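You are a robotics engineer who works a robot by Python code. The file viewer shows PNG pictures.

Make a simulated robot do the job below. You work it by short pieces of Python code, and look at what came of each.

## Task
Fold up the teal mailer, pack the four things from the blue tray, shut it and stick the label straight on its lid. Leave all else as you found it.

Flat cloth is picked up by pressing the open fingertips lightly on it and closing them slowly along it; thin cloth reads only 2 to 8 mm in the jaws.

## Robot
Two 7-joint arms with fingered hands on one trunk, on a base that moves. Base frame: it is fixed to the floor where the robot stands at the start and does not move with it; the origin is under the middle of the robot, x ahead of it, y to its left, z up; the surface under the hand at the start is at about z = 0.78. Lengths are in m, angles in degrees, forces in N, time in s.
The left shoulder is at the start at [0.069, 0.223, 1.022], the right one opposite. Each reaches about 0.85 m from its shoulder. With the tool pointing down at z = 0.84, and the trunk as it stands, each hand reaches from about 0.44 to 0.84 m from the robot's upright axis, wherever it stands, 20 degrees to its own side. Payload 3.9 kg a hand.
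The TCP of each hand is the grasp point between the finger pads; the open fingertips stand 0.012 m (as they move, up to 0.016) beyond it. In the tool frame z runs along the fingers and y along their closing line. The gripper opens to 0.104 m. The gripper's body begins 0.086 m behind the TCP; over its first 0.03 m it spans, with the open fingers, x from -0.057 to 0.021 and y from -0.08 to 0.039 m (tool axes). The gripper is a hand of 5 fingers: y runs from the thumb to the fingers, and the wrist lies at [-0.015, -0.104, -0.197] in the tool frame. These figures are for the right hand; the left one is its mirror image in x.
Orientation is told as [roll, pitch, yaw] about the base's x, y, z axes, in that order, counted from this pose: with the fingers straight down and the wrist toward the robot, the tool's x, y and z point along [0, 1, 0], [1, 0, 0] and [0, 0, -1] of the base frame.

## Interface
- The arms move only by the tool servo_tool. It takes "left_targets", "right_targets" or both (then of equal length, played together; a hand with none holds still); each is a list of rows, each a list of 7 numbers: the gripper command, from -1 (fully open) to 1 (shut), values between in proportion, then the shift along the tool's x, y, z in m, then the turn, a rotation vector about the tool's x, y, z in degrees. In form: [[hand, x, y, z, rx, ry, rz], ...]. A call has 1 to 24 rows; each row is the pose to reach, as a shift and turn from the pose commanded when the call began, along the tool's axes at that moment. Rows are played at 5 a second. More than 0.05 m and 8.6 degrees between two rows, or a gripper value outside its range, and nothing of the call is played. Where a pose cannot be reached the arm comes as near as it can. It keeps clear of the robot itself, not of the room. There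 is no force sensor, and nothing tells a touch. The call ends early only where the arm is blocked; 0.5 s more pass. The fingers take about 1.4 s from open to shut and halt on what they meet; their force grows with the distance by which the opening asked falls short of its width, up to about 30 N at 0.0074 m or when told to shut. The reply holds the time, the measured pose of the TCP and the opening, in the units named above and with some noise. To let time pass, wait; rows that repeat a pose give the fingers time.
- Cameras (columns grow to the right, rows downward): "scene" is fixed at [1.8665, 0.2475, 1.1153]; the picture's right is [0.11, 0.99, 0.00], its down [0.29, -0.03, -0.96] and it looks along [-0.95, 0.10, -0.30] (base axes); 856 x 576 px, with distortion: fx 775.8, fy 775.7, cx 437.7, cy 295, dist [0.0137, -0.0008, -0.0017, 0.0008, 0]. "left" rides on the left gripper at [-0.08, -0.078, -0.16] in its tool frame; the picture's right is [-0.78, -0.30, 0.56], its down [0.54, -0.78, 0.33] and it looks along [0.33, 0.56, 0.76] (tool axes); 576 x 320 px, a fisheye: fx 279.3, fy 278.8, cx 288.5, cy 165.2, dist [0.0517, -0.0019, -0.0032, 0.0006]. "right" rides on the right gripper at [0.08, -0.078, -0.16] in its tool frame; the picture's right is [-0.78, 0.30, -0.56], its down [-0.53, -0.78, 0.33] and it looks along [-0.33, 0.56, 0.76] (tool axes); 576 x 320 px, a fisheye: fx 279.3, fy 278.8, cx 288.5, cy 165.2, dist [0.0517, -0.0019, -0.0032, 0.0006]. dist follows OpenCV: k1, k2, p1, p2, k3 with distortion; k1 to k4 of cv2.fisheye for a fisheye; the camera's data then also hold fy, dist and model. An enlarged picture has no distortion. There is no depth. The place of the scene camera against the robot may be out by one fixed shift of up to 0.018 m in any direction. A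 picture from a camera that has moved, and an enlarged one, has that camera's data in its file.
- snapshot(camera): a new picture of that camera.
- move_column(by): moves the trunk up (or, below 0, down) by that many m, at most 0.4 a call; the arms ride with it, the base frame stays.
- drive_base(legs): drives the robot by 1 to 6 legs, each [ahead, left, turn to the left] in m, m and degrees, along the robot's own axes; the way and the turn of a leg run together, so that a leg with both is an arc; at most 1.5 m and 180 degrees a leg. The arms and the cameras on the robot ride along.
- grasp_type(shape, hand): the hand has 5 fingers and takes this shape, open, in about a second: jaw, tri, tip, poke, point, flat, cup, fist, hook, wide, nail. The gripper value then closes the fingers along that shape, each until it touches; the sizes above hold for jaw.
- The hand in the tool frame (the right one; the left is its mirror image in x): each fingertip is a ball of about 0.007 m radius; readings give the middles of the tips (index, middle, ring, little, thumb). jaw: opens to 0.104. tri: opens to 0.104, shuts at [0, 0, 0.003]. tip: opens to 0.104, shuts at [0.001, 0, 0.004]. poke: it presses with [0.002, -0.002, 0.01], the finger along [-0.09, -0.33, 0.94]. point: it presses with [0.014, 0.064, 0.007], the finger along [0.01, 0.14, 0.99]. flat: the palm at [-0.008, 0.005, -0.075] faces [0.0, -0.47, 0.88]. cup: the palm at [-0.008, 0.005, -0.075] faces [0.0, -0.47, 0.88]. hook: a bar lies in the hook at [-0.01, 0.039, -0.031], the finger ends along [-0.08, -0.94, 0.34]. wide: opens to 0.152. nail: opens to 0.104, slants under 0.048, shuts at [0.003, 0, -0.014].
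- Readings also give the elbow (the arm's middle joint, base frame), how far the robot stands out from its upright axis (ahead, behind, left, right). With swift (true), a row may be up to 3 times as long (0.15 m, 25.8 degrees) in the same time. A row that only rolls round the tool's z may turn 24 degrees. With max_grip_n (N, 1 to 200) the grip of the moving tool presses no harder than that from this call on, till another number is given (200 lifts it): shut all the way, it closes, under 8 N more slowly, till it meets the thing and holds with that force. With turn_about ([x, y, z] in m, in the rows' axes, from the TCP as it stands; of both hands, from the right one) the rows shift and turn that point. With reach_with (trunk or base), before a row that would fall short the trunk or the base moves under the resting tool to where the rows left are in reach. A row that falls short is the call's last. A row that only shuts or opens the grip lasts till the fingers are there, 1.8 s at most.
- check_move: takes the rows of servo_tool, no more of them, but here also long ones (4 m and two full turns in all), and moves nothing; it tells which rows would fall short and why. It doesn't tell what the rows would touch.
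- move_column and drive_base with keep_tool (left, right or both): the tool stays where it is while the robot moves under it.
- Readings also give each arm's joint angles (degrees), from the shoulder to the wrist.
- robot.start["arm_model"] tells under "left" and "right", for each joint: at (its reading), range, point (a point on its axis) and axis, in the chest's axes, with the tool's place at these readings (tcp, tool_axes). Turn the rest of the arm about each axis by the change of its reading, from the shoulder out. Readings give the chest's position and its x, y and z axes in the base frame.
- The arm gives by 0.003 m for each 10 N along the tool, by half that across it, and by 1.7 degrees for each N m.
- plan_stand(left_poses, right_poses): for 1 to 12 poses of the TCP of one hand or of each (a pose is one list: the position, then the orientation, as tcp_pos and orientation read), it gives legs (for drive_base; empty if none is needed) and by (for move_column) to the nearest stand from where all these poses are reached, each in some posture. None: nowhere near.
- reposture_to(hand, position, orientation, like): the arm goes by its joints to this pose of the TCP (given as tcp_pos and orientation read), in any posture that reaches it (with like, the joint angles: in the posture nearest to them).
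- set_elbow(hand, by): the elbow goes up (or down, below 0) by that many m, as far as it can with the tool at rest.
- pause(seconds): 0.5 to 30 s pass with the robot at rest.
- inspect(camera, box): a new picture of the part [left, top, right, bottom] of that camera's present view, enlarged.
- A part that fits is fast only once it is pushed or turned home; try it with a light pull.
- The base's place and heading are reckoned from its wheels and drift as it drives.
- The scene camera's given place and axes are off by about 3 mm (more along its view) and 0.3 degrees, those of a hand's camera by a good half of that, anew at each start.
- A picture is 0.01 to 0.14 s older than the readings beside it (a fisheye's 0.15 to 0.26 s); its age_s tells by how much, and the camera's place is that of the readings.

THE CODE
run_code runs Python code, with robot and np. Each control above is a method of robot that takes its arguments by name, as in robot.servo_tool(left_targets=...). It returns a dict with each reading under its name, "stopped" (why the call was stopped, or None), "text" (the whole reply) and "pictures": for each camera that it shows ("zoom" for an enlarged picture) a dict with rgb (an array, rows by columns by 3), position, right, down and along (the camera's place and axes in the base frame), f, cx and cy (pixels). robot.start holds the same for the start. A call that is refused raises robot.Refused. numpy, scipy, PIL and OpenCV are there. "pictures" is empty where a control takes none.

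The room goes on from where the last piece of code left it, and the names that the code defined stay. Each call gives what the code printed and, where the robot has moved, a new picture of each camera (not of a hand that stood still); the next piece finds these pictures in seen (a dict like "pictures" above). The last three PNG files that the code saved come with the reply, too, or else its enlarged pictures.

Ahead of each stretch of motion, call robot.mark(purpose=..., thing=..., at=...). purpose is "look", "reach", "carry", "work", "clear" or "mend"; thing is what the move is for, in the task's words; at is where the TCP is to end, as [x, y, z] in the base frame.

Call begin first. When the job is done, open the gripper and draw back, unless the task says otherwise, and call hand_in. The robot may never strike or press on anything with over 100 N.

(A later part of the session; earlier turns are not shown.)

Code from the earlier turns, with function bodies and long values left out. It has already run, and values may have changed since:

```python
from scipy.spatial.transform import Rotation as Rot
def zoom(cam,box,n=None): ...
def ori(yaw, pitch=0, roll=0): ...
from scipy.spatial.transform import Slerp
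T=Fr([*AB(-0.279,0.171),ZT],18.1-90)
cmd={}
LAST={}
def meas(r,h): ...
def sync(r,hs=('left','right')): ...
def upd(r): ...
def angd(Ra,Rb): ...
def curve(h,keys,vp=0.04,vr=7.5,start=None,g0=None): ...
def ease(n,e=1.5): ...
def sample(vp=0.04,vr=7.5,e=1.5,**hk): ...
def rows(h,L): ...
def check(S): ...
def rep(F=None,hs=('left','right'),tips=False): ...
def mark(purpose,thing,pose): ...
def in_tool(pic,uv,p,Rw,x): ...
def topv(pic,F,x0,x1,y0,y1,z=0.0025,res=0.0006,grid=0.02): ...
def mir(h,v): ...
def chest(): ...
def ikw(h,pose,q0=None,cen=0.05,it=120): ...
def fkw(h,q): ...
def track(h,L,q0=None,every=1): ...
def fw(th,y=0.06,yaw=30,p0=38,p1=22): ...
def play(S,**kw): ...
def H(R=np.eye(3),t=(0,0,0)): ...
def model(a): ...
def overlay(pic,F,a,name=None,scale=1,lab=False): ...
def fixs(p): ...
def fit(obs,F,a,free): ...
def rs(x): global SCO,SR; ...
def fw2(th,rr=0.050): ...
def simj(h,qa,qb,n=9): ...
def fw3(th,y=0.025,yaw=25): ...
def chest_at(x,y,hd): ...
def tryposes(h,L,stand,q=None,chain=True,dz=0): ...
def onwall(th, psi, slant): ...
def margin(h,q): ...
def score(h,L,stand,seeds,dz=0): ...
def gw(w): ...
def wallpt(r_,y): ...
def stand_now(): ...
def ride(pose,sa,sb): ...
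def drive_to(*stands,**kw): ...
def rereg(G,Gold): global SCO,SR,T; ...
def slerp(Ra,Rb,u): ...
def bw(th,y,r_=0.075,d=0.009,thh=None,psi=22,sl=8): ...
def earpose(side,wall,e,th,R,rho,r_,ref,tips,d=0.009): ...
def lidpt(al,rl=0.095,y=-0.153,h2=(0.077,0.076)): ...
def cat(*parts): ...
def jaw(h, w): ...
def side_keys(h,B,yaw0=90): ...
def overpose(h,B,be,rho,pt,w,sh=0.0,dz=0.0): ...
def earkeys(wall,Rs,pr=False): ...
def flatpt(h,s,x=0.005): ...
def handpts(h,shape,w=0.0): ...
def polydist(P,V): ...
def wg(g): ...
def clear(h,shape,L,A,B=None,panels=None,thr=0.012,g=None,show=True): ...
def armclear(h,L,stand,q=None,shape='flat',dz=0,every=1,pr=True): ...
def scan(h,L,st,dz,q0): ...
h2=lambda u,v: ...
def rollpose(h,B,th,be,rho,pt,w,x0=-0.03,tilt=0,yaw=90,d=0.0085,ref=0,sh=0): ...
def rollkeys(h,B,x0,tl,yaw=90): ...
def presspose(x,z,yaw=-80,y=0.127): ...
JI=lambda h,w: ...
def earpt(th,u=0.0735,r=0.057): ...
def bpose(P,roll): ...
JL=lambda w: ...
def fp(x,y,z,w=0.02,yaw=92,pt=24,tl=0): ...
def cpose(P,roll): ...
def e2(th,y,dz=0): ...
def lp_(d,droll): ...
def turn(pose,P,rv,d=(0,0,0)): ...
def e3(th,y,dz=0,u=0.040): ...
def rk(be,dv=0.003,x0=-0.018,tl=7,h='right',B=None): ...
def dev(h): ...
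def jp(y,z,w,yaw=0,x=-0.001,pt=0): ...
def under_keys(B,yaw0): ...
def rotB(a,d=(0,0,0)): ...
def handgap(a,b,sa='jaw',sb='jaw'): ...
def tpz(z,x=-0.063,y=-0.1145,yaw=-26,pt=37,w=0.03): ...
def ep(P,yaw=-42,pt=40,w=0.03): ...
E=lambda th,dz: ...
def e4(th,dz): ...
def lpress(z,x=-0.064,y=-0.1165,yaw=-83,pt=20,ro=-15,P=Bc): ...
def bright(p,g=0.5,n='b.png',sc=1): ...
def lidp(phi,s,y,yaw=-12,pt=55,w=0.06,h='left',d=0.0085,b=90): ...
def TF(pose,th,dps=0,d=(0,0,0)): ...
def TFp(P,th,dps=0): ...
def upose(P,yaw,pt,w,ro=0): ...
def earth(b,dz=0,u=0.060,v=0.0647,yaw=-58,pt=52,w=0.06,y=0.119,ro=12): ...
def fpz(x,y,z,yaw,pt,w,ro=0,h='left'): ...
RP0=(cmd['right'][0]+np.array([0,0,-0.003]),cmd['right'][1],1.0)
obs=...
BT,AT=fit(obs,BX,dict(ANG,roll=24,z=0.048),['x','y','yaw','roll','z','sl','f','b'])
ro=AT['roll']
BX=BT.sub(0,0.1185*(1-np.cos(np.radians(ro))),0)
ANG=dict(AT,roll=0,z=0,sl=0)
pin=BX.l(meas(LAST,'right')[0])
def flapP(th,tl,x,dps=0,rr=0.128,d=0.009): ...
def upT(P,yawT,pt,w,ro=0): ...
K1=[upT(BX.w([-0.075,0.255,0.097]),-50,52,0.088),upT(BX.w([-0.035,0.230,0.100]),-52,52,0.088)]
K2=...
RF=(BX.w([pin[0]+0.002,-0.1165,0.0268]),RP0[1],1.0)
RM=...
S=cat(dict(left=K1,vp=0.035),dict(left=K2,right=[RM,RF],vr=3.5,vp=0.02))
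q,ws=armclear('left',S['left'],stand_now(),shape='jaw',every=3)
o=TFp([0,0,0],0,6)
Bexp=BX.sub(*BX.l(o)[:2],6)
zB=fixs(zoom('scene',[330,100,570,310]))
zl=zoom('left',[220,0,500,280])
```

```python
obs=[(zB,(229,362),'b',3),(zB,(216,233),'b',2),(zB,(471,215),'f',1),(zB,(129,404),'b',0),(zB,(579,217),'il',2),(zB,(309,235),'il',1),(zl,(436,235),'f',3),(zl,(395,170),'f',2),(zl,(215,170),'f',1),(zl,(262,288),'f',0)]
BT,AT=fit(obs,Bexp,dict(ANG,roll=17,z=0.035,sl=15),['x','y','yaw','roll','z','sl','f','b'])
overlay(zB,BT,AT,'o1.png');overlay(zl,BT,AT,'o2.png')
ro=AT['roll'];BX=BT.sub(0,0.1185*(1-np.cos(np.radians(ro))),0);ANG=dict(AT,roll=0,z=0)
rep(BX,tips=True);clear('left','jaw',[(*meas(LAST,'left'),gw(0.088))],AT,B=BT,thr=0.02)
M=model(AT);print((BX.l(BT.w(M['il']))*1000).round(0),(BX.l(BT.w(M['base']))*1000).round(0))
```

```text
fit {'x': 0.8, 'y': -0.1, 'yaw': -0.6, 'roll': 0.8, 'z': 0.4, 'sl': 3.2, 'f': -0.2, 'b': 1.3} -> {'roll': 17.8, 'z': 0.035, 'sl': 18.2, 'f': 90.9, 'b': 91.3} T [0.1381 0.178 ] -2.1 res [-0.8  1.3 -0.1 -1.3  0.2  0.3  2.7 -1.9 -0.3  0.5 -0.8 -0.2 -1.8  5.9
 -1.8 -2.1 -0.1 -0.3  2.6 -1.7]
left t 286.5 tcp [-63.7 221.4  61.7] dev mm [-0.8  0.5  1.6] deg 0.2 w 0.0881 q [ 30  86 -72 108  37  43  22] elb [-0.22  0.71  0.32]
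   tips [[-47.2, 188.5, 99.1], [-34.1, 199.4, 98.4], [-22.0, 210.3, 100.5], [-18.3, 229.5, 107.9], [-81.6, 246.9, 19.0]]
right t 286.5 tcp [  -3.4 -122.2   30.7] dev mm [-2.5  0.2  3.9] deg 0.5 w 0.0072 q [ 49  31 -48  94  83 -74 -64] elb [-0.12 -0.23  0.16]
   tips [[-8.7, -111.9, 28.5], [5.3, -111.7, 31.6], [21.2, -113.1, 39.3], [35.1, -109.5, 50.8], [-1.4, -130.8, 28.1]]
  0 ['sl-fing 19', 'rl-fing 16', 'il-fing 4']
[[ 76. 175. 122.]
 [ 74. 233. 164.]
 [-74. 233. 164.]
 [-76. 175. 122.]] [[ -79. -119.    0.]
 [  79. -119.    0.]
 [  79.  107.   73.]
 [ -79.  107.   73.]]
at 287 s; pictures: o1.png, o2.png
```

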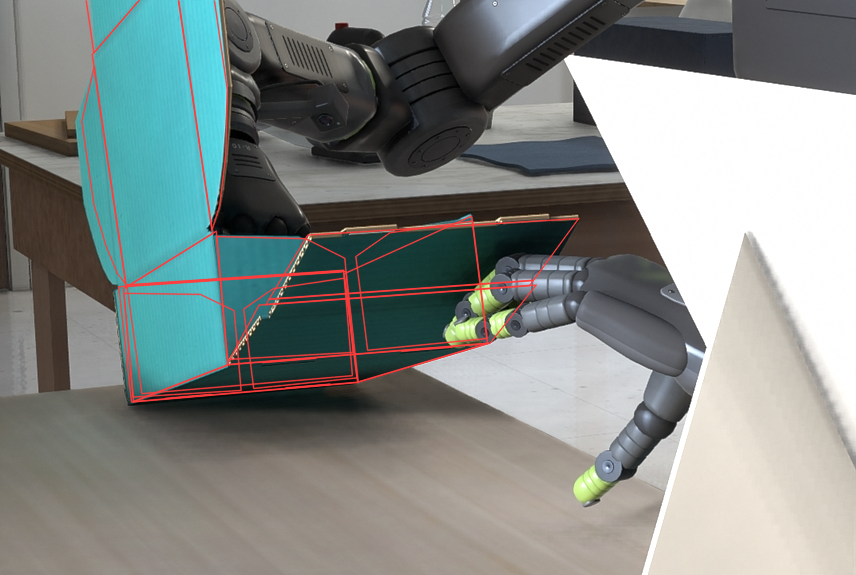

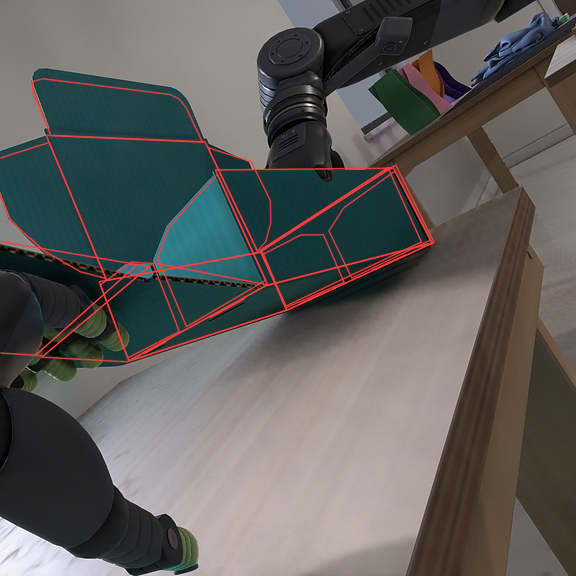

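```python
pin=BX.l(meas(LAST,'right')[0])
p0,Q0=cmd['right']
RA=(p0+np.array([0,0,-0.0045]),Q0,1.0)
RB=(*turn(RA[:2],BX.l(RA[0]),[-5,0,0],(0,0.0095,0.0005)),1.0)
K2=[upT(BX.w([-0.030,0.185,0.084]),-58,44,0.08),upT(BX.w([-0.025,0.168,0.070]),-62,36,0.07)]
S=cat(dict(right=[RA],vp=0.01),dict(left=K2,right=[RB],vr=3,vp=0.008))
print(len(S['left']));q,ws=armclear('left',S['left'],stand_now(),shape='jaw',every=3);print(ws)
print([round(T.l(k[0]+k[1]@jaw('left',wg(k[2]))[1])[2],3) for k in S['left']])
if check(S):
    play(S);rep(BX,tips=True)
    zB=fixs(zoom('scene',[330,100,570,310]));overlay(zB,BX,dict(ANG,sl=70),'o1.png');zl=zoom('left',[220,0,500,280]);overlay(zl,BX,dict(ANG,sl=70),'o2.png')
```

```text
7
  0 [ 29.  85. -72. 107.  36.  43.  23.] err 0.000 m 36 elb [-0.22  0.71  0.31] wr [-0.03  0.6   0.11] sign 83 table 64
  3 [ 33.  85. -71. 109.  26.  33.  33.] err 0.000 m 34 elb [-0.21  0.71  0.31] wr [-0.01  0.58  0.13] sign 86 table 84
  6 [ 40.  83. -72. 110.   7.  26.  53.] err 0.000 m 33 elb [-0.2   0.7   0.31] wr [0.01 0.56 0.15] sign 88 table 104
0.08305284971725044
[np.float64(0.019), np.float64(0.019), np.float64(0.019), np.float64(0.02), np.float64(0.021), np.float64(0.021), np.float64(0.022)]
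check(7 rows): every row is in reach
left t 288.5 tcp [-51.4 194.1  48. ] dev mm [ 1.3  0.2 -0.5] deg 0.1 w 0.0693 q [ 40  83 -73 111   7  26  53] elb [-0.2   0.71  0.31]
   tips [[-38.1, 160.0, 69.3], [-24.3, 168.7, 69.2], [-10.5, 177.0, 71.7], [-1.5, 191.9, 83.7], [-68.2, 222.7, 20.0]]
right t 288.5 tcp [  -2.6 -115.3   29.4] dev mm [-1.7 -2.4  6.6] deg 0.9 w 0.0066 q [ 52  29 -51  95  79 -76 -59] elb [-0.1  -0.22  0.16]
   tips [[-12.2, -105.6, 24.6], [7.5, -105.2, 28.7], [22.0, -105.5, 37.2], [36.0, -101.1, 48.4], [-0.5, -125.1, 27.7]]
at 288 s; pictures: scene, right, left, o1.png, o2.png
```

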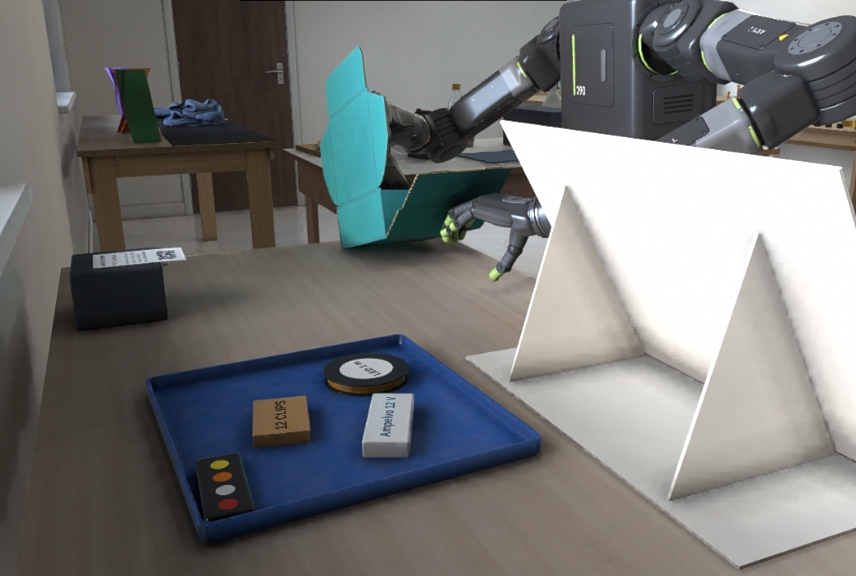

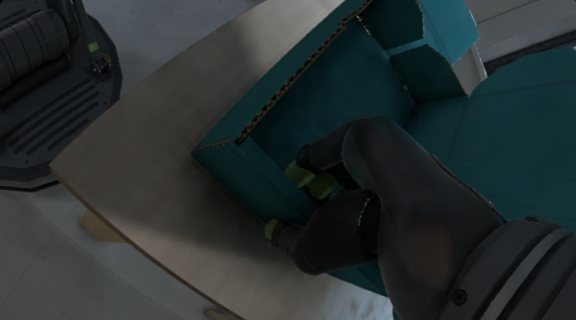

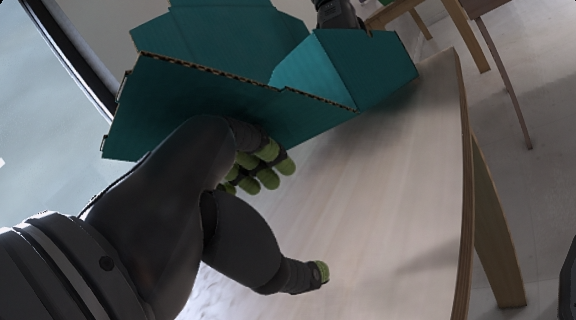

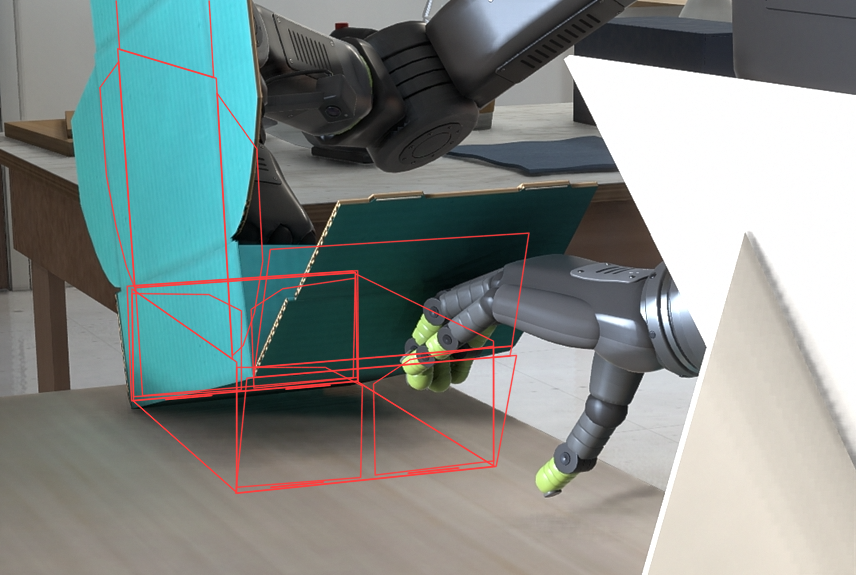

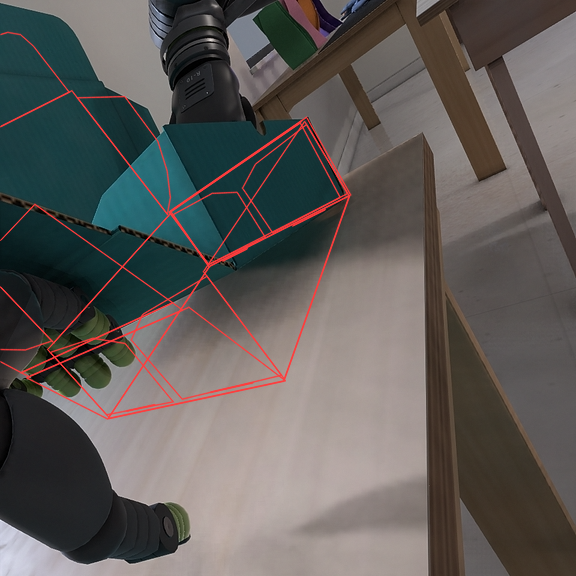

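```python
obs=[(zB,(254,376),'b',3),(zB,(238,242),'b',2),(zB,(132,408),'b',0),(zB,(117,290),'b',1),(zB,(597,184),'il',2),(zB,(338,202),'il',1),(zl,(350,194),'f',3),(zl,(308,118),'f',2),(zl,(167,124),'f',1),(zl,(236,269),'f',0)]
BT,AT=fit(obs,BX,dict(ANG,roll=16,z=0.032,sl=33),['x','y','yaw','roll','z','sl','f','b'])
overlay(zB,BT,AT,'o1.png')
ro=AT['roll'];BX=BT.sub(0,0.1185*(1-np.cos(np.radians(ro))),0);ANG=dict(AT,roll=0,z=0)
rep(BX,tips=True);clear('left','jaw',[(*meas(LAST,'left'),gw(0.07))],AT,B=BT,thr=0.02)
M=model(AT);print((BX.l(BT.w(M['il']))*1000).round(0),(BX.l(BT.w(M['base']))*1000).round(0))
print((BX.R.T@cmd['right'][1]).round(2))
for a in (0,-10,-20):
    k=(*turn(meas(LAST,'right'),BX.l(meas(LAST,'right')[0]),[a,0,0]),gw(0.007));P,r,nm=handpts('right','jaw',0.007);P=BT.l(k[0]+P@k[1].T)
    d=polydist(P,M['rr'])-r-0.00125;print(a,[(n_,round(x*1000)) for n_,x in zip(nm,d) if n_=='thumb'][3:12],ikw('right',k,cen=0.02)[0].round(0))
zr=zoom('right',[170,110,390,320],'o2.png')
```

```text
fit {'x': -4.5, 'y': 0.9, 'yaw': 3.4, 'roll': 0.4, 'z': 1.0, 'sl': -3.8, 'f': -0.9, 'b': -2.0} -> {'roll': 16.4, 'z': 0.033, 'sl': 29.2, 'f': 90.0, 'b': 89.3} T [0.1339 0.1847] 1.3 res [-0.2  0.2 -1.1  0.   1.3 -2.3  1.2  0.5  0.2  0.2 -0.2 -0.2 -2.5  2.4
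  0.3  0.4  0.2  0.4  1.4 -1.1]
left t 288.5 tcp [-35.3 190.9  48. ] dev mm [ 1.3  0.1 -0.5] deg 0.1 w 0.0693 q [ 40  83 -73 111   7  26  53] elb [-0.2   0.71  0.31]
   tips [[-24.0, 156.1, 69.3], [-9.7, 163.9, 69.2], [4.5, 171.4, 71.7], [14.5, 185.7, 83.7], [-50.3, 220.4, 20.0]]
right t 288.5 tcp [  -5.1 -120.9   29.4] dev mm [-1.9 -2.2  6.6] deg 0.9 w 0.0066 q [ 52  29 -51  95  79 -76 -59] elb [-0.1  -0.22  0.16]
   tips [[-14.2, -110.6, 24.6], [5.6, -111.4, 28.7], [20.1, -112.6, 37.2], [34.2, -109.0, 48.4], [-3.7, -130.8, 27.7]]
  0 ['sl-fing 4', 'rl-fing 4', 'il-fing 6']
[[ 76. 167. 127.]
 [ 74. 218. 179.]
 [-74. 218. 179.]
 [-76. 167. 127.]] [[ -79. -118.    1.]
 [  79. -118.    1.]
 [  79.  109.   68.]
 [ -79.  109.   68.]]
[[-0.98 -0.13  0.18]
 [-0.13  0.99 -0.  ]
 [-0.18 -0.03 -0.98]]
0 [('thumb', 12), ('thumb', 5), ('thumb', 4), ('thumb', 8), ('thumb', 8), ('thumb', 13), ('thumb', 19), ('thumb', 27), ('thumb', 35)] [ 52.  29. -52.  94.  79. -76. -59.]
-10 [('thumb', 7), ('thumb', -2), ('thumb', -4), ('thumb', 2), ('thumb', 2), ('thumb', 9), ('thumb', 18), ('thumb', 26), ('thumb', 35)] [ 57.  26. -57.  95.  72. -81. -53.]
-20 [('thumb', 4), ('thumb', -7), ('thumb', -8), ('thumb', 1), ('thumb', 1), ('thumb', 10), ('thumb', 18), ('thumb', 27), ('thumb', 36)] [ 61.  23. -63.  94.  67. -87. -47.]
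at 288 s; pictures: o1.png, o2.png
```

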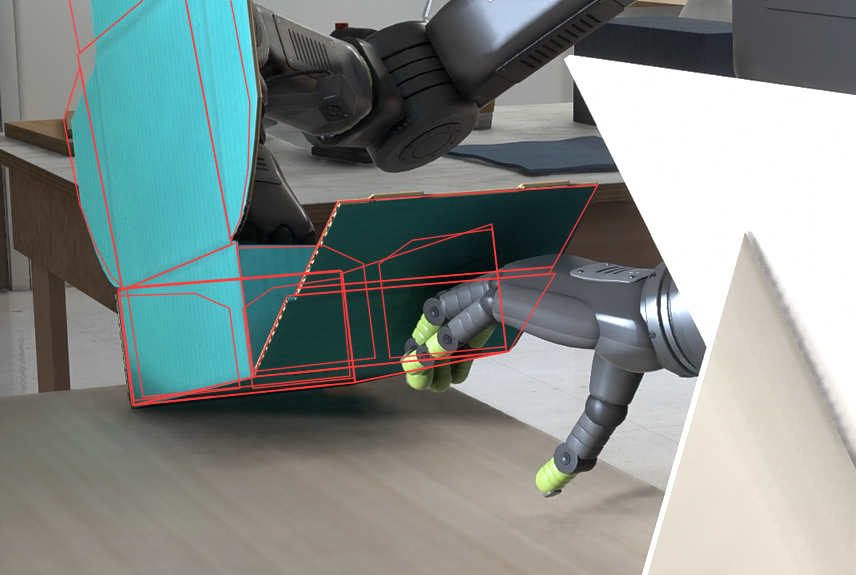

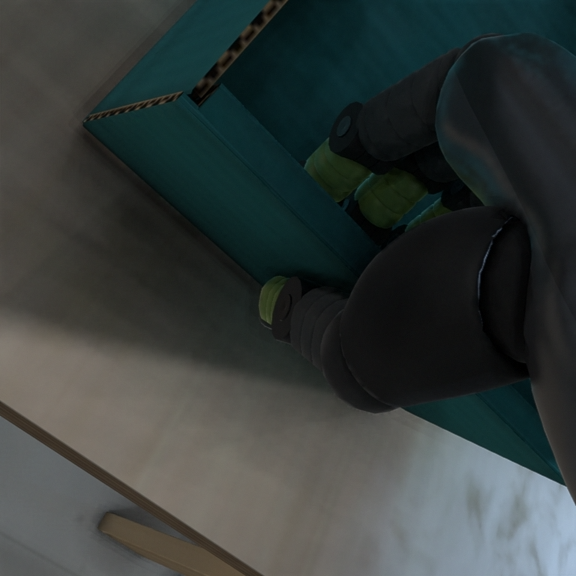

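```python
pin=BX.l(meas(LAST,'right')[0]);p0,Q0=cmd['right']
RA=(*turn((p0,Q0),pin,[-12,0,0],(0,0,0.001)),1.0)
RB=(*turn(RA[:2],[0,-0.12,0],[-16,0,0],(0,-0.001,0)),1.0)
K2=[upT(BX.w([-0.010,0.158,0.066]),-66,33,0.07)]
S=cat(dict(right=[RA],vr=5,e=1),dict(left=K2,right=[RB],vr=3.5,vp=0.008))
print(len(S['left']));q,ws=armclear('left',S['left'],stand_now(),shape='jaw',every=30);armclear('right',S['right'],stand_now(),shape='jaw',every=30)
clear('right','jaw',[(*RB[:2],gw(0.007))],dict(ANG,sl=70),thr=0.012)
if check(S):
    play(S);rep(BX,tips=True)
    zB=fixs(zoom('scene',[330,100,570,310]));overlay(zB,BX,dict(ANG,sl=70),'o1.png');zl=zoom('left',[220,0,500,280]);overlay(zl,BX,dict(ANG,sl=70),'o2.png')
```

```text
9
  0 [ 40.  83. -73. 111.   7.  27.  53.] err 0.000 m 33 elb [-0.2   0.7   0.31] wr [0.01 0.56 0.15] sign 88 table 104
  8 [ 45.  82. -74. 109.  -7.  28.  66.] err 0.000 m 35 elb [-0.19  0.7   0.31] wr [0.03 0.56 0.16] sign 81 table 113
  0 [ 54.  27. -54.  93.  76. -78. -57.] err 0.000 m 37 elb [-0.09 -0.22  0.17] wr [ 0.13 -0.02  0.23] sign 529 table 179
  8 [ 67.  19. -72.  90.  66. -89. -43.] err 0.000 m 26 elb [-0.04 -0.17  0.21] wr [0.13 0.08 0.25] sign 494 table 183
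  0 ['base-fing 5', 'efr-thumb -3', 'ebr-thumb 2', 'sr-thumb -5', 'rr-thumb -5', 'ir-fing -4']
check(9 rows): every row is in reach
left t 290.8 tcp [-34.6 188.7  46.6] dev mm [-0.   0.4  0.1] deg 0.4 w 0.07 q [ 46  82 -75 110  -6  28  66] elb [-0.19  0.7   0.31]
   tips [[-25.2, 152.2, 66.0], [-10.0, 158.8, 67.1], [4.4, 165.5, 68.4], [15.5, 178.5, 80.8], [-48.2, 220.4, 20.4]]
right t 290.8 tcp [  -2.7 -114.    29.4] dev mm [0.6 0.6 6.8] deg 3.9 w 0.0099 q [ 62  19 -64  93  63 -91 -46] elb [-0.06 -0.18  0.19]
   tips [[-16.5, -106.6, 18.1], [6.4, -104.4, 24.2], [23.0, -104.1, 31.1], [36.5, -95.1, 41.9], [-6.5, -126.3, 31.7]]
at 291 s; pictures: scene, right, left, o1.png, o2.png
```

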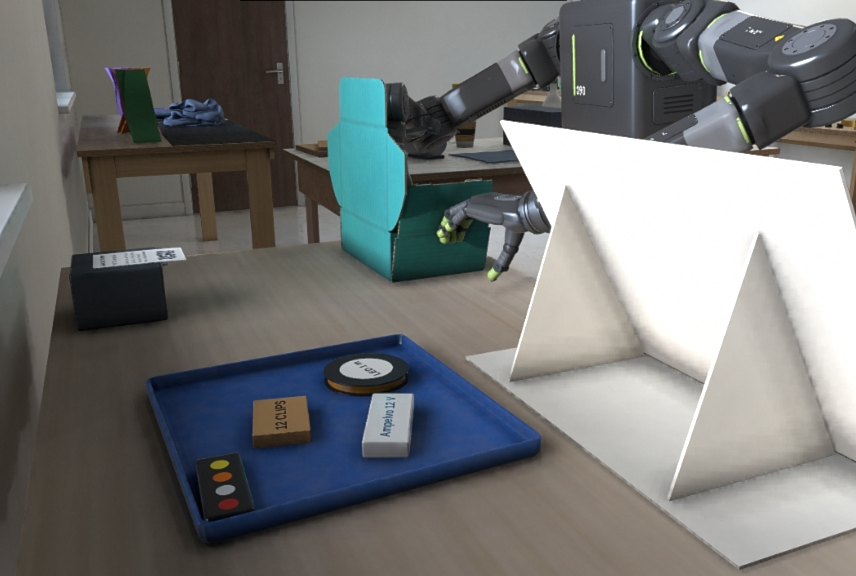

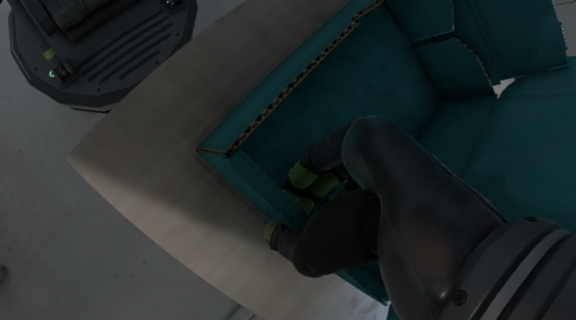

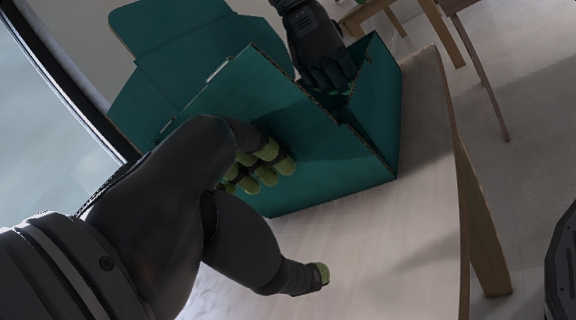

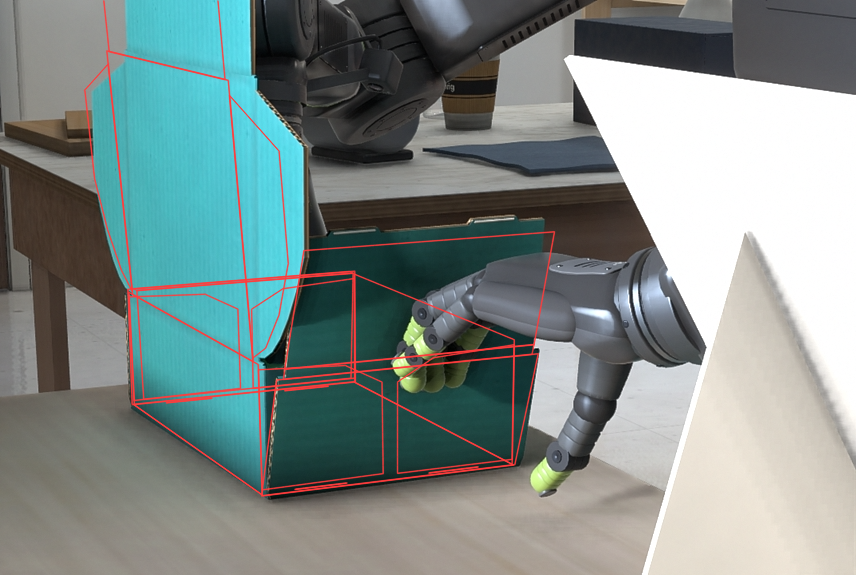

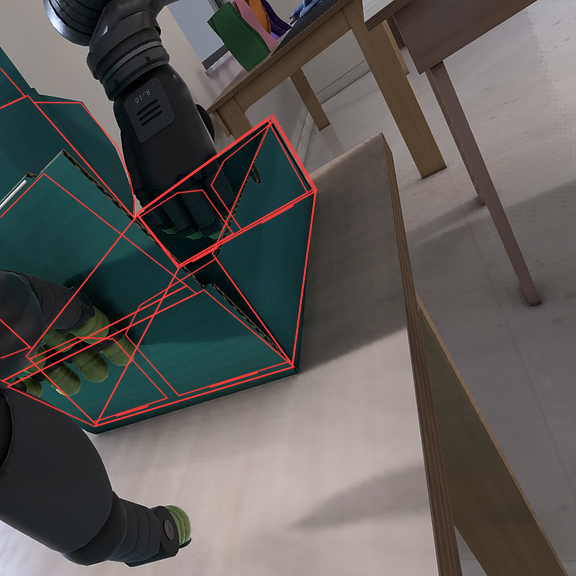

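```python
zB=fixs(zoom('scene',[310,65,520,295]));zr=zoom('right',[360,0,576,160]);zl=zoom('left',[70,0,330,200]);rep(BX)
```

```text
left t 290.8 tcp [-34.6 188.7  46.6] dev mm [-0.   0.4  0.1] deg 0.4 w 0.07 q [ 46  82 -75 110  -6  28  66] elb [-0.19  0.7   0.31]
right t 290.8 tcp [  -2.7 -114.    29.4] dev mm [0.6 0.6 6.8] deg 3.9 w 0.0099 q [ 62  19 -64  93  63 -91 -46] elb [-0.06 -0.18  0.19]
at 291 s; pictures: 552_zoom.png, 553_zoom.png, 554_zoom.png
```

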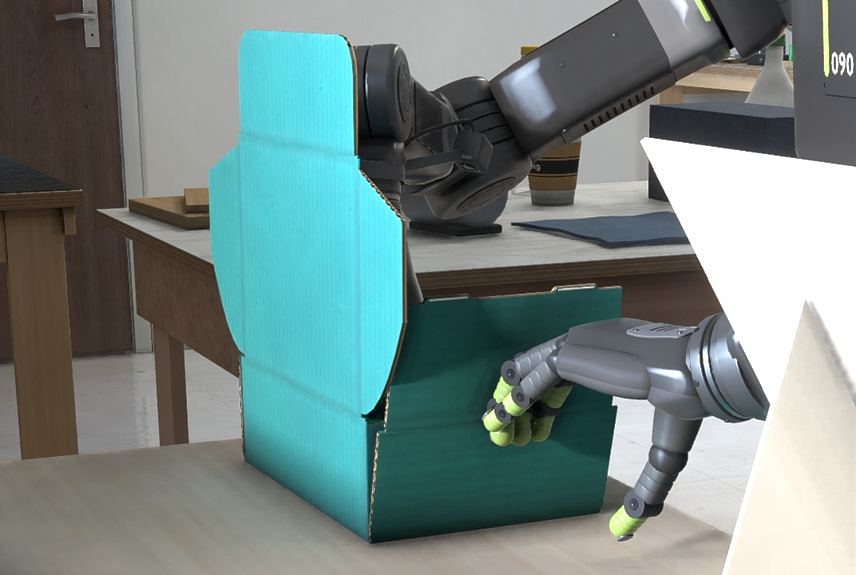

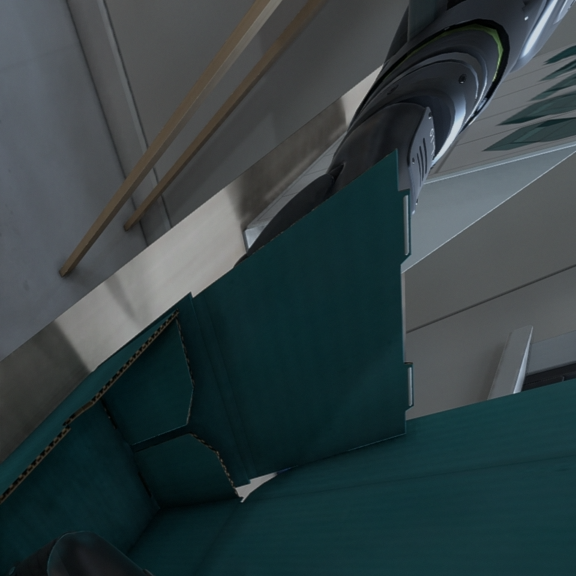

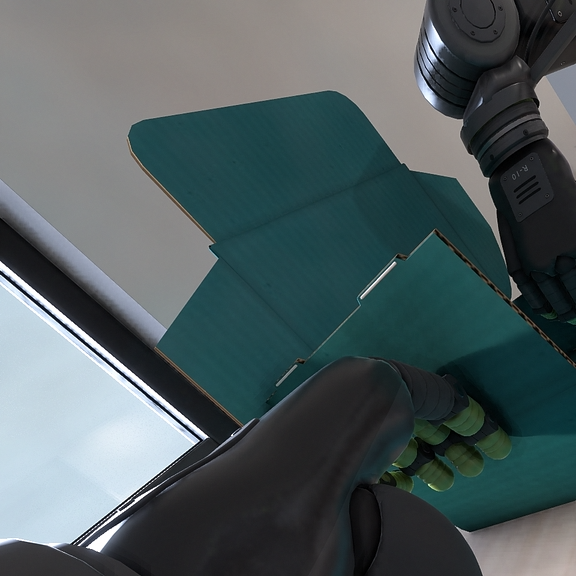

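```python
obs=[(zB,(370,541),'b',3),(zB,(369,421),'b',2),(zB,(244,459),'b',0),(zB,(240,357),'b',1),(zB,(603,511),'sl',3),(zB,(617,406),'sl',2),(zB,(380,432),'sl',1),(zB,(621,287),'il',2),(zB,(405,220),'dl',4),(zB,(357,158),'lid',2),(zr,(397,149),'il',2),(zr,(406,434),'il',1),(zr,(191,293),'sl',2),(zr,(178,313),'f',1),(zr,(242,501),'b',2),(zl,(436,230),'il',2),(zl,(211,247),'lid',2),(zl,(156,348),'dl',4)]
BX2,A2=fit(obs,BX,dict(ANG,sl=73,rl=3,il=2,lid=0),['x','y','yaw','sl','rl','f','b','lid','dl'])
overlay(zB,BX2,A2,'o1.png');overlay(zr,BX2,A2,'o2.png')
BX=BX2;ANG=A2;rep(BX,tips=True)
for be in (90,115,145,172):
    k=rk(be,h='left');print(be,BX.l(k[0]).round(3),round(wg(k[2]),3),BX.l(k[0]+k[1]@jaw('left',wg(k[2]))[1]).round(3))
```

```text
fit {'x': 0.6, 'y': 2.8, 'yaw': 0.7, 'sl': -0.3, 'rl': 3.0, 'f': 3.6, 'b': -0.3, 'lid': 2.1, 'dl': 1.8} -> {'sl': 72.7, 'rl': 6.0, 'f': 93.6, 'b': 89.0, 'lid': 2.1, 'dl': 1.8} T [0.1344 0.1923] 2.1 res [-1.6 -0.4 -3.4 -0.1  1.3 -0.7  0.2 -1.5 -3.7  0.5 -0.3  0.8 -0.6 -0.1
 -0.2 -0.3  0.5  1.9  0.7  0.5 -1.6 -1.2 -1.9  0.4 -2.4 -1.9 -0.5  0.4
 -3.3 -2.6 -2.  -2.  -1.6  0.3 -1.9 -0. ]
left t 290.8 tcp [-32.9 186.3  46.6] dev mm [-0.   0.4  0.1] deg 0.4 w 0.07 q [ 46  82 -75 110  -6  28  66] elb [-0.19  0.7   0.31]
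   tips [[-23.9, 149.7, 66.0], [-8.7, 156.1, 67.1], [5.8, 162.7, 68.4], [17.1, 175.5, 80.8], [-46.0, 218.2, 20.4]]
right t 290.8 tcp [  -4.7 -116.7   29.4] dev mm [0.6 0.6 6.8] deg 3.9 w 0.0099 q [ 62  19 -64  93  63 -91 -46] elb [-0.06 -0.18  0.19]
   tips [[-18.5, -109.2, 18.1], [4.4, -107.3, 24.2], [21.1, -107.1, 31.1], [34.7, -98.3, 41.9], [-8.7, -129.0, 31.7]]
90 [-0.011  0.094  0.084] 0.054 [-0.01   0.126  0.071]
115 [-0.012  0.095  0.066] 0.05 [-0.011  0.126  0.058]
145 [-0.012  0.101  0.046] 0.035 [-0.012  0.126  0.042]
172 [-0.012  0.111  0.036] 0.015 [-0.012  0.125  0.034]
at 291 s; pictures: o1.png, o2.png
```

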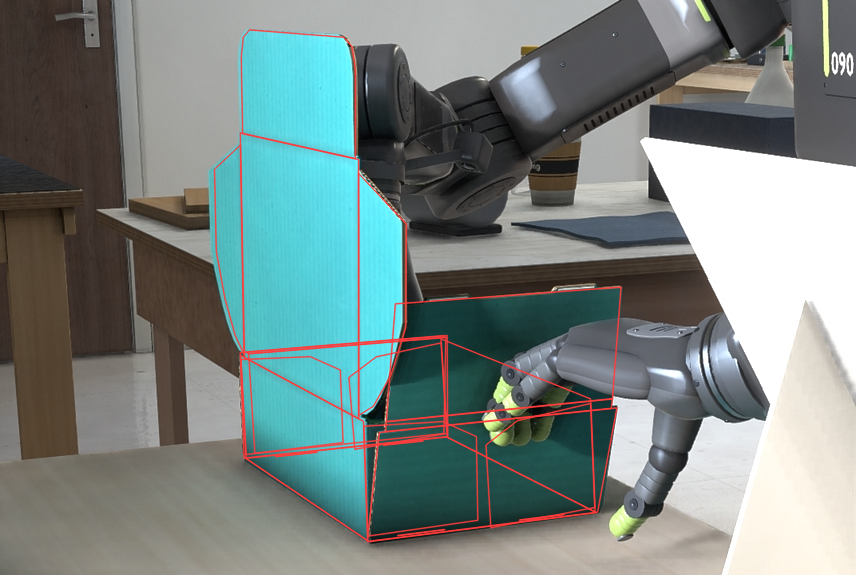

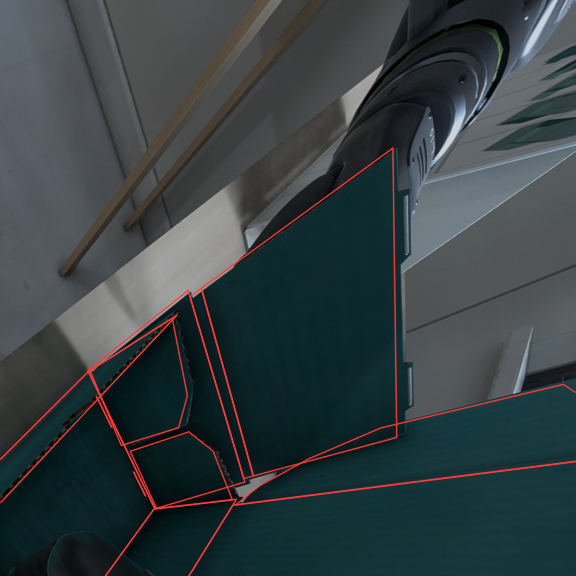

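```python
ANG.update(f=90.5,b=90)
def rp_(th,be,rho,pt,w,yaw=90,tl=7,x0=-0.018): return rollpose('left',BX,th,be,rho,pt,w,x0,tl,yaw)
KL=[rp_(80,8,0.022,33,0.075,76,3,-0.022),rp_(89,14,0.046,31,0.082,85,5),rp_(90,32,0.052,29,0.082),rp_(90,50,0.053,27,0.076),rp_(90,70,0.053,24,0.066),rk(90,h='left'),rk(102,h='left')]
p0,Q0=cmd['right'];RA=(*turn((p0,Q0),BX.l(meas(LAST,'right')[0]),[2.2,0,0],(0,0,0.002)),1.0)
S=sample(left=KL,right=[RA,RA,RA],vp=0.018,vr=5)
S['right']=sample(right=[RA],vr=1)['right'];S['right']+=[S['right'][-1]]*(len(S['left'])-len(S['right']))
print(len(S['left']));q,ws=armclear('left',S['left'],stand_now(),shape='jaw',every=3);print(ws)
rp=(*meas(LAST,'right'),gw(0.01));print([handgap(k,rp)[0] for k in S['left']])
for k,(th,be) in zip(KL,((80,8),(89,14),(90,32),(90,50),(90,70),(90,90),(90,102))):
    print(th,be,clear('left','jaw',[k],dict(ANG,sl=th,rl=be/2,il=be/2),thr=0.008,show=False))
check(S)
```

```text
11
  0 [ 48.  82. -75. 109.  -9.  30.  68.] err 0.000 m 35 elb [-0.19  0.7   0.31] wr [0.03 0.56 0.16] sign 79 table 120
  3 [ 57.  79. -74. 105. -24.  42.  82.] err 0.000 m 38 elb [-0.17  0.7   0.31] wr [0.08 0.55 0.21] sign 74 table 170
  6 [ 65.  71. -76. 105. -38.  45.  94.] err 0.000 m 39 elb [-0.13  0.68  0.29] wr [0.11 0.5  0.24] sign 106 table 195
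  9 [ 73.  65. -85. 109. -60.  39. 115.] err 0.000 m 35 elb [-0.1   0.66  0.3 ] wr [0.11 0.44 0.24] sign 139 table 198
  10 [ 75.  64. -86. 109. -63.  40. 118.] err 0.000 m 35 elb [-0.09  0.66  0.3 ] wr [0.11 0.44 0.24] sign 142 table 199
0.07336454187494029
[194, 188, 182, 171, 157, 139, 123, 111, 102, 98, 97]
80 8 [['il-fing 0']]
89 14 [['il-fing 1']]
90 32 [['il-fing 1']]
90 50 [['il-fing 1']]
90 70 [['il-fing 1']]
90 90 [['efl-thumb 5', 'sl-thumb -1', 'rl-thumb 2', 'il-fing 1']]
90 102 [['efl-thumb 1', 'sl-thumb -1', 'rl-thumb 4', 'il-fing 1']]
check(11 rows): every row is in reach
at 291 s; pictures: scene
```

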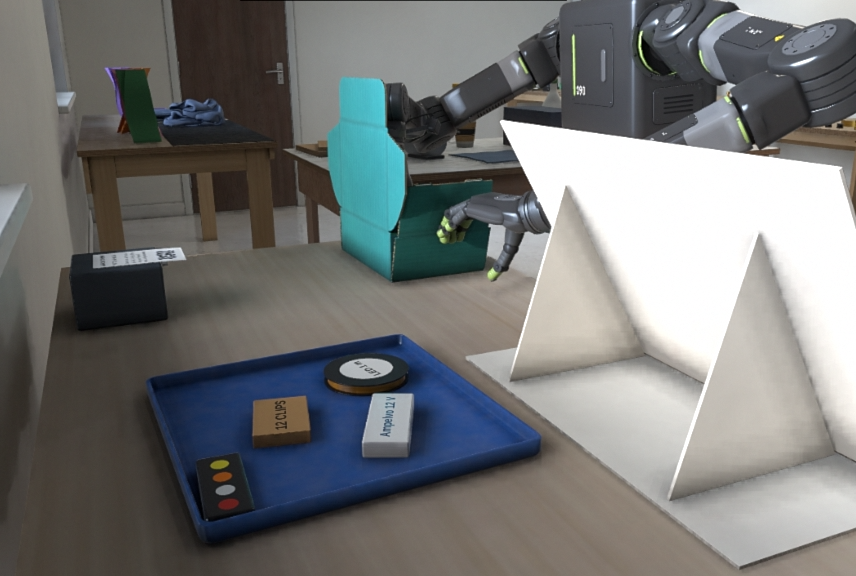

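```python
KL=[rp_(80,8,0.022,33,0.075,76,3,-0.022),rp_(89,14,0.042,31,0.08,85,5),rp_(90,32,0.047,29,0.078),rp_(90,50,0.048,27,0.070),rp_(90,68,0.048,24,0.060)]
S=sample(left=KL,vp=0.014,vr=4)
S['right']=sample(right=[RA],vr=1)['right'];S['right']+=[S['right'][-1]]*(len(S['left'])-len(S['right']))
mark('work','left side wall of the mailer',KL[-1])
play(S);rep(BX,tips=True)
A_=dict(ANG,sl=90,rl=34,il=34)
zB=fixs(zoom('scene',[330,130,540,300]));overlay(zB,BX,A_,'o1.png');zr=zoom('right',[330,0,530,160]);overlay(zr,BX,A_,'o2.png');zl=zoom('left',[220,100,460,320]);overlay(zl,BX,A_,'o3.png')
```

```text
left t 293.4 tcp [-11.5 108.1  97.9] dev mm [-0.9 -0.7 -0.3] deg 0.2 w 0.0598 q [ 71  68 -83 107 -44  40 100] elb [-0.11  0.67  0.3 ]
   tips [[-19.2, 70.4, 109.3], [-2.3, 72.8, 111.1], [14.3, 73.6, 116.7], [27.7, 77.3, 129.7], [-10.1, 141.2, 80.6]]
right t 293.4 tcp [  -7.9 -117.7   28.8] dev mm [-2.5 -0.7  4.2] deg 2.4 w 0.0104 q [ 62  20 -64  93  63 -90 -46] elb [-0.05 -0.18  0.19]
   tips [[-15.5, -109.9, 19.2], [1.8, -107.2, 22.3], [17.9, -108.1, 30.6], [31.5, -99.3, 41.5], [-9.0, -128.3, 31.2]]
at 294 s; pictures: scene, left, o1.png, o2.png, o3.png
```

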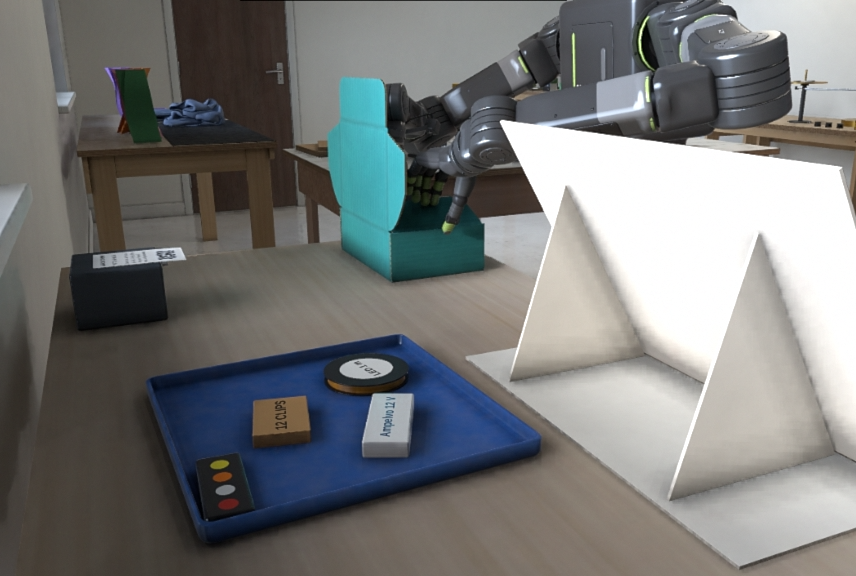

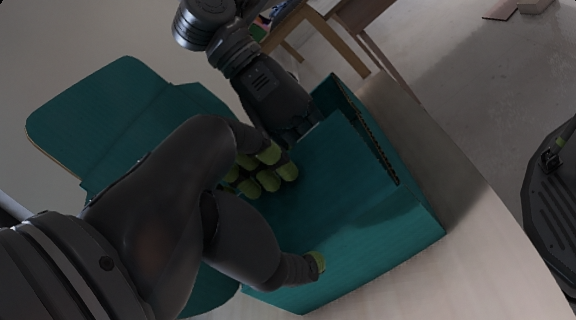

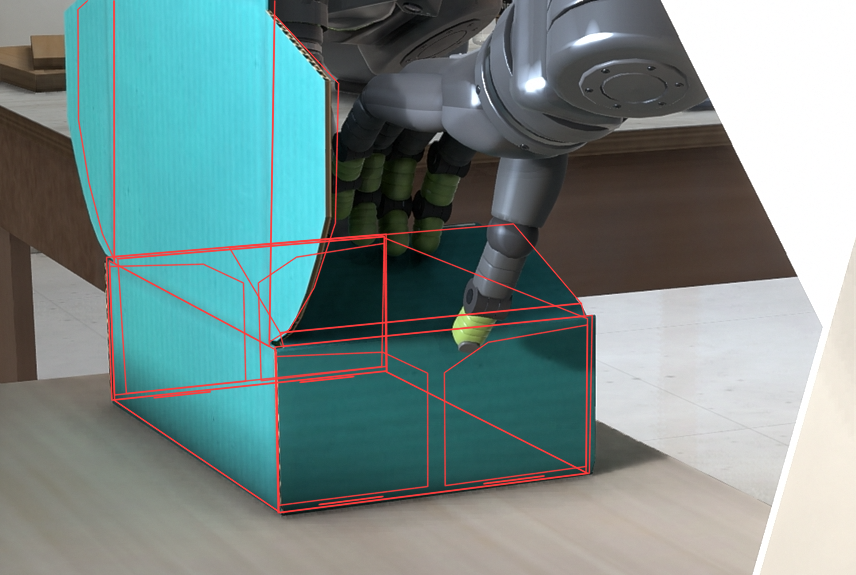

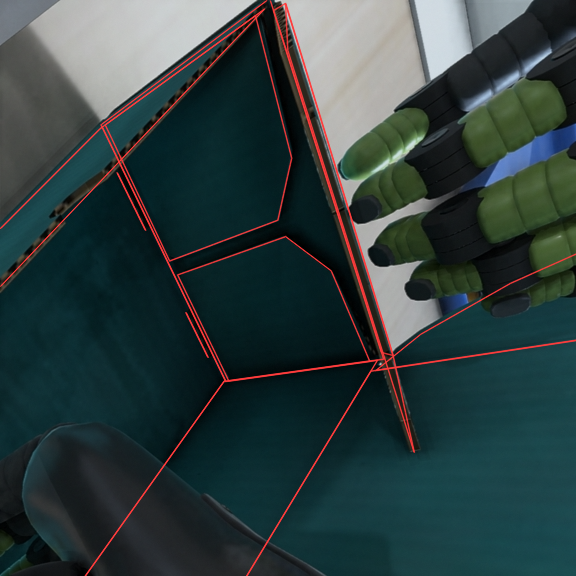

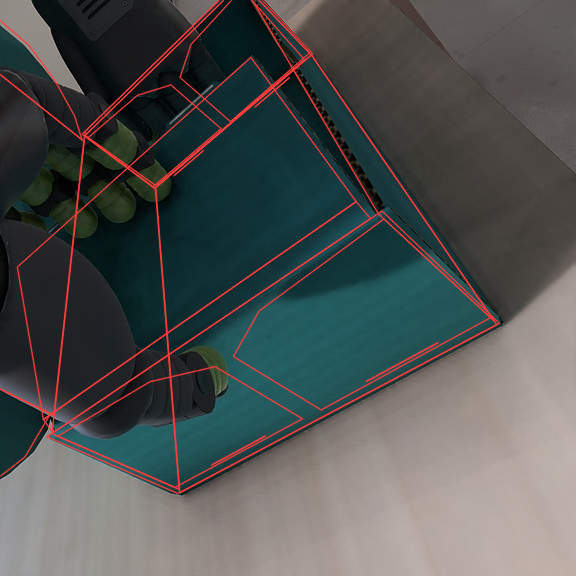

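```python
KL=[rk(88,h='left'),rk(102,h='left'),rk(115,h='left'),rk(130,h='left')]
S=sample(left=KL,vp=0.012,vr=4)
play(S);rep(BX,tips=True)
A_=dict(ANG,sl=90,rl=65,il=65)
zB=fixs(zoom('scene',[330,130,540,300]));overlay(zB,BX,A_,'o1.png');zr=zoom('right',[330,0,530,160]);overlay(zr,BX,A_,'o2.png');zl=zoom('left',[220,80,460,320]);overlay(zl,BX,A_,'o3.png')
```

```text
left t 295.2 tcp [-10.9 100.6  56.2] dev mm [1.1 3.2 1. ] deg 0.2 w 0.0397 q [ 85  62 -99 110 -71  37 127] elb [-0.07  0.65  0.32]
   tips [[-15.9, 77.8, 55.3], [-0.6, 76.6, 58.3], [14.6, 75.3, 61.8], [29.7, 75.5, 75.8], [-9.6, 126.0, 51.2]]
right t 295.2 tcp [  -7.8 -117.6   28.7] dev mm [-2.5 -0.6  4.1] deg 2.5 w 0.0105 q [ 62  20 -65  93  64 -89 -46] elb [-0.06 -0.18  0.2 ]
   tips [[-15.4, -109.8, 19.1], [1.8, -107.1, 22.3], [16.6, -108.5, 31.4], [31.5, -99.4, 41.6], [-9.0, -128.2, 31.0]]
at 295 s; pictures: scene, left, o1.png, o2.png, o3.png
```

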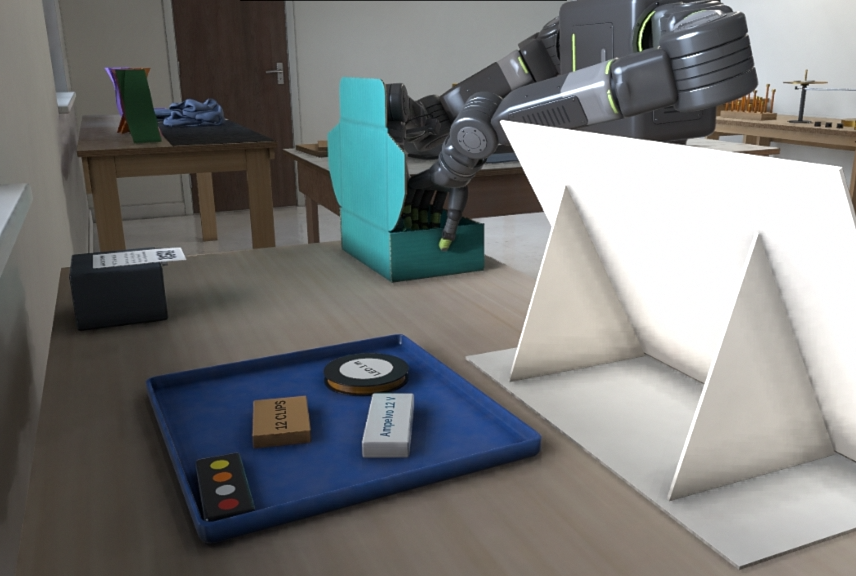

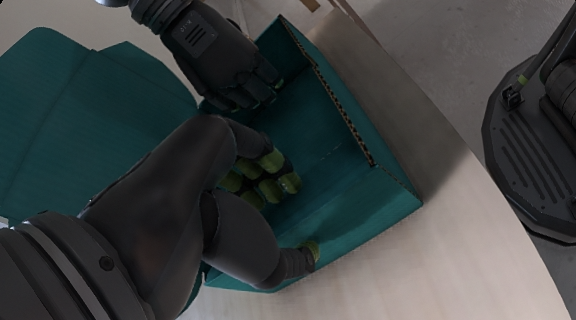

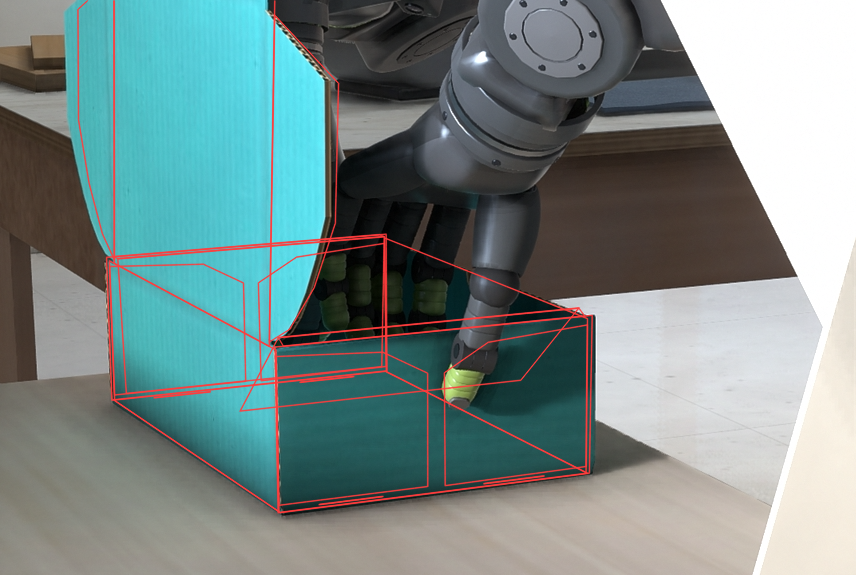

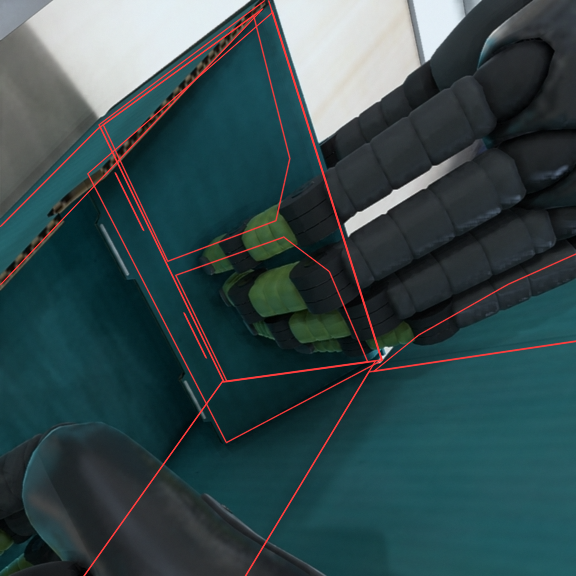

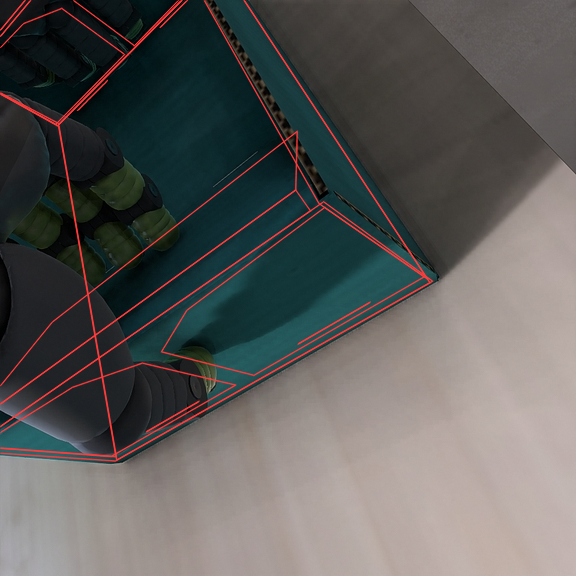

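```python
KL=[rk(145,dv=0.001,h='left'),rk(160,dv=0.0005,h='left'),rk(172,dv=0.0005,h='left')]
pk=(BX.w([-0.012,0.1160,0.033]),KL[-1][1],gw(0.008))
S=sample(left=KL+[pk],vp=0.008,vr=4)
S['left']+=[(pk[0],pk[1],1.0)]
play(S,max_grip_n=12);rep(BX,tips=True)
A_=dict(ANG,sl=90,rl=90,il=90)
zB=fixs(zoom('scene',[330,130,540,300]));overlay(zB,BX,A_,'o1.png');zr=zoom('right',[350,20,450,120]);bright(zr,0.6,'o2.png',1.5);zl=zoom('left',[220,80,460,320]);overlay(zl,BX,A_,'o3.png')
```

```text
left t 296.9 tcp [-11.2 112.6  39.7] dev mm [ 0.8 -3.4  6.7] deg 0.6 w 0.0251 q [  87   60 -103  110  -80   39  135] elb [-0.06  0.64  0.33]
   tips [[-15.6, 94.4, 36.4], [0.8, 94.5, 37.8], [16.9, 96.4, 43.4], [29.5, 95.7, 57.1], [-10.6, 128.0, 38.2]]
right t 296.9 tcp [  -7.  -117.8   27.9] dev mm [-1.7 -0.8  3.3] deg 2.5 w 0.0103 q [ 62  20 -65  93  64 -89 -46] elb [-0.05 -0.18  0.19]
   tips [[-13.6, -109.4, 18.4], [2.6, -107.3, 21.5], [17.4, -108.7, 30.6], [32.3, -99.5, 40.8], [-7.3, -127.5, 30.0]]
at 297 s; pictures: scene, left, o1.png, o2.png, o3.png
```

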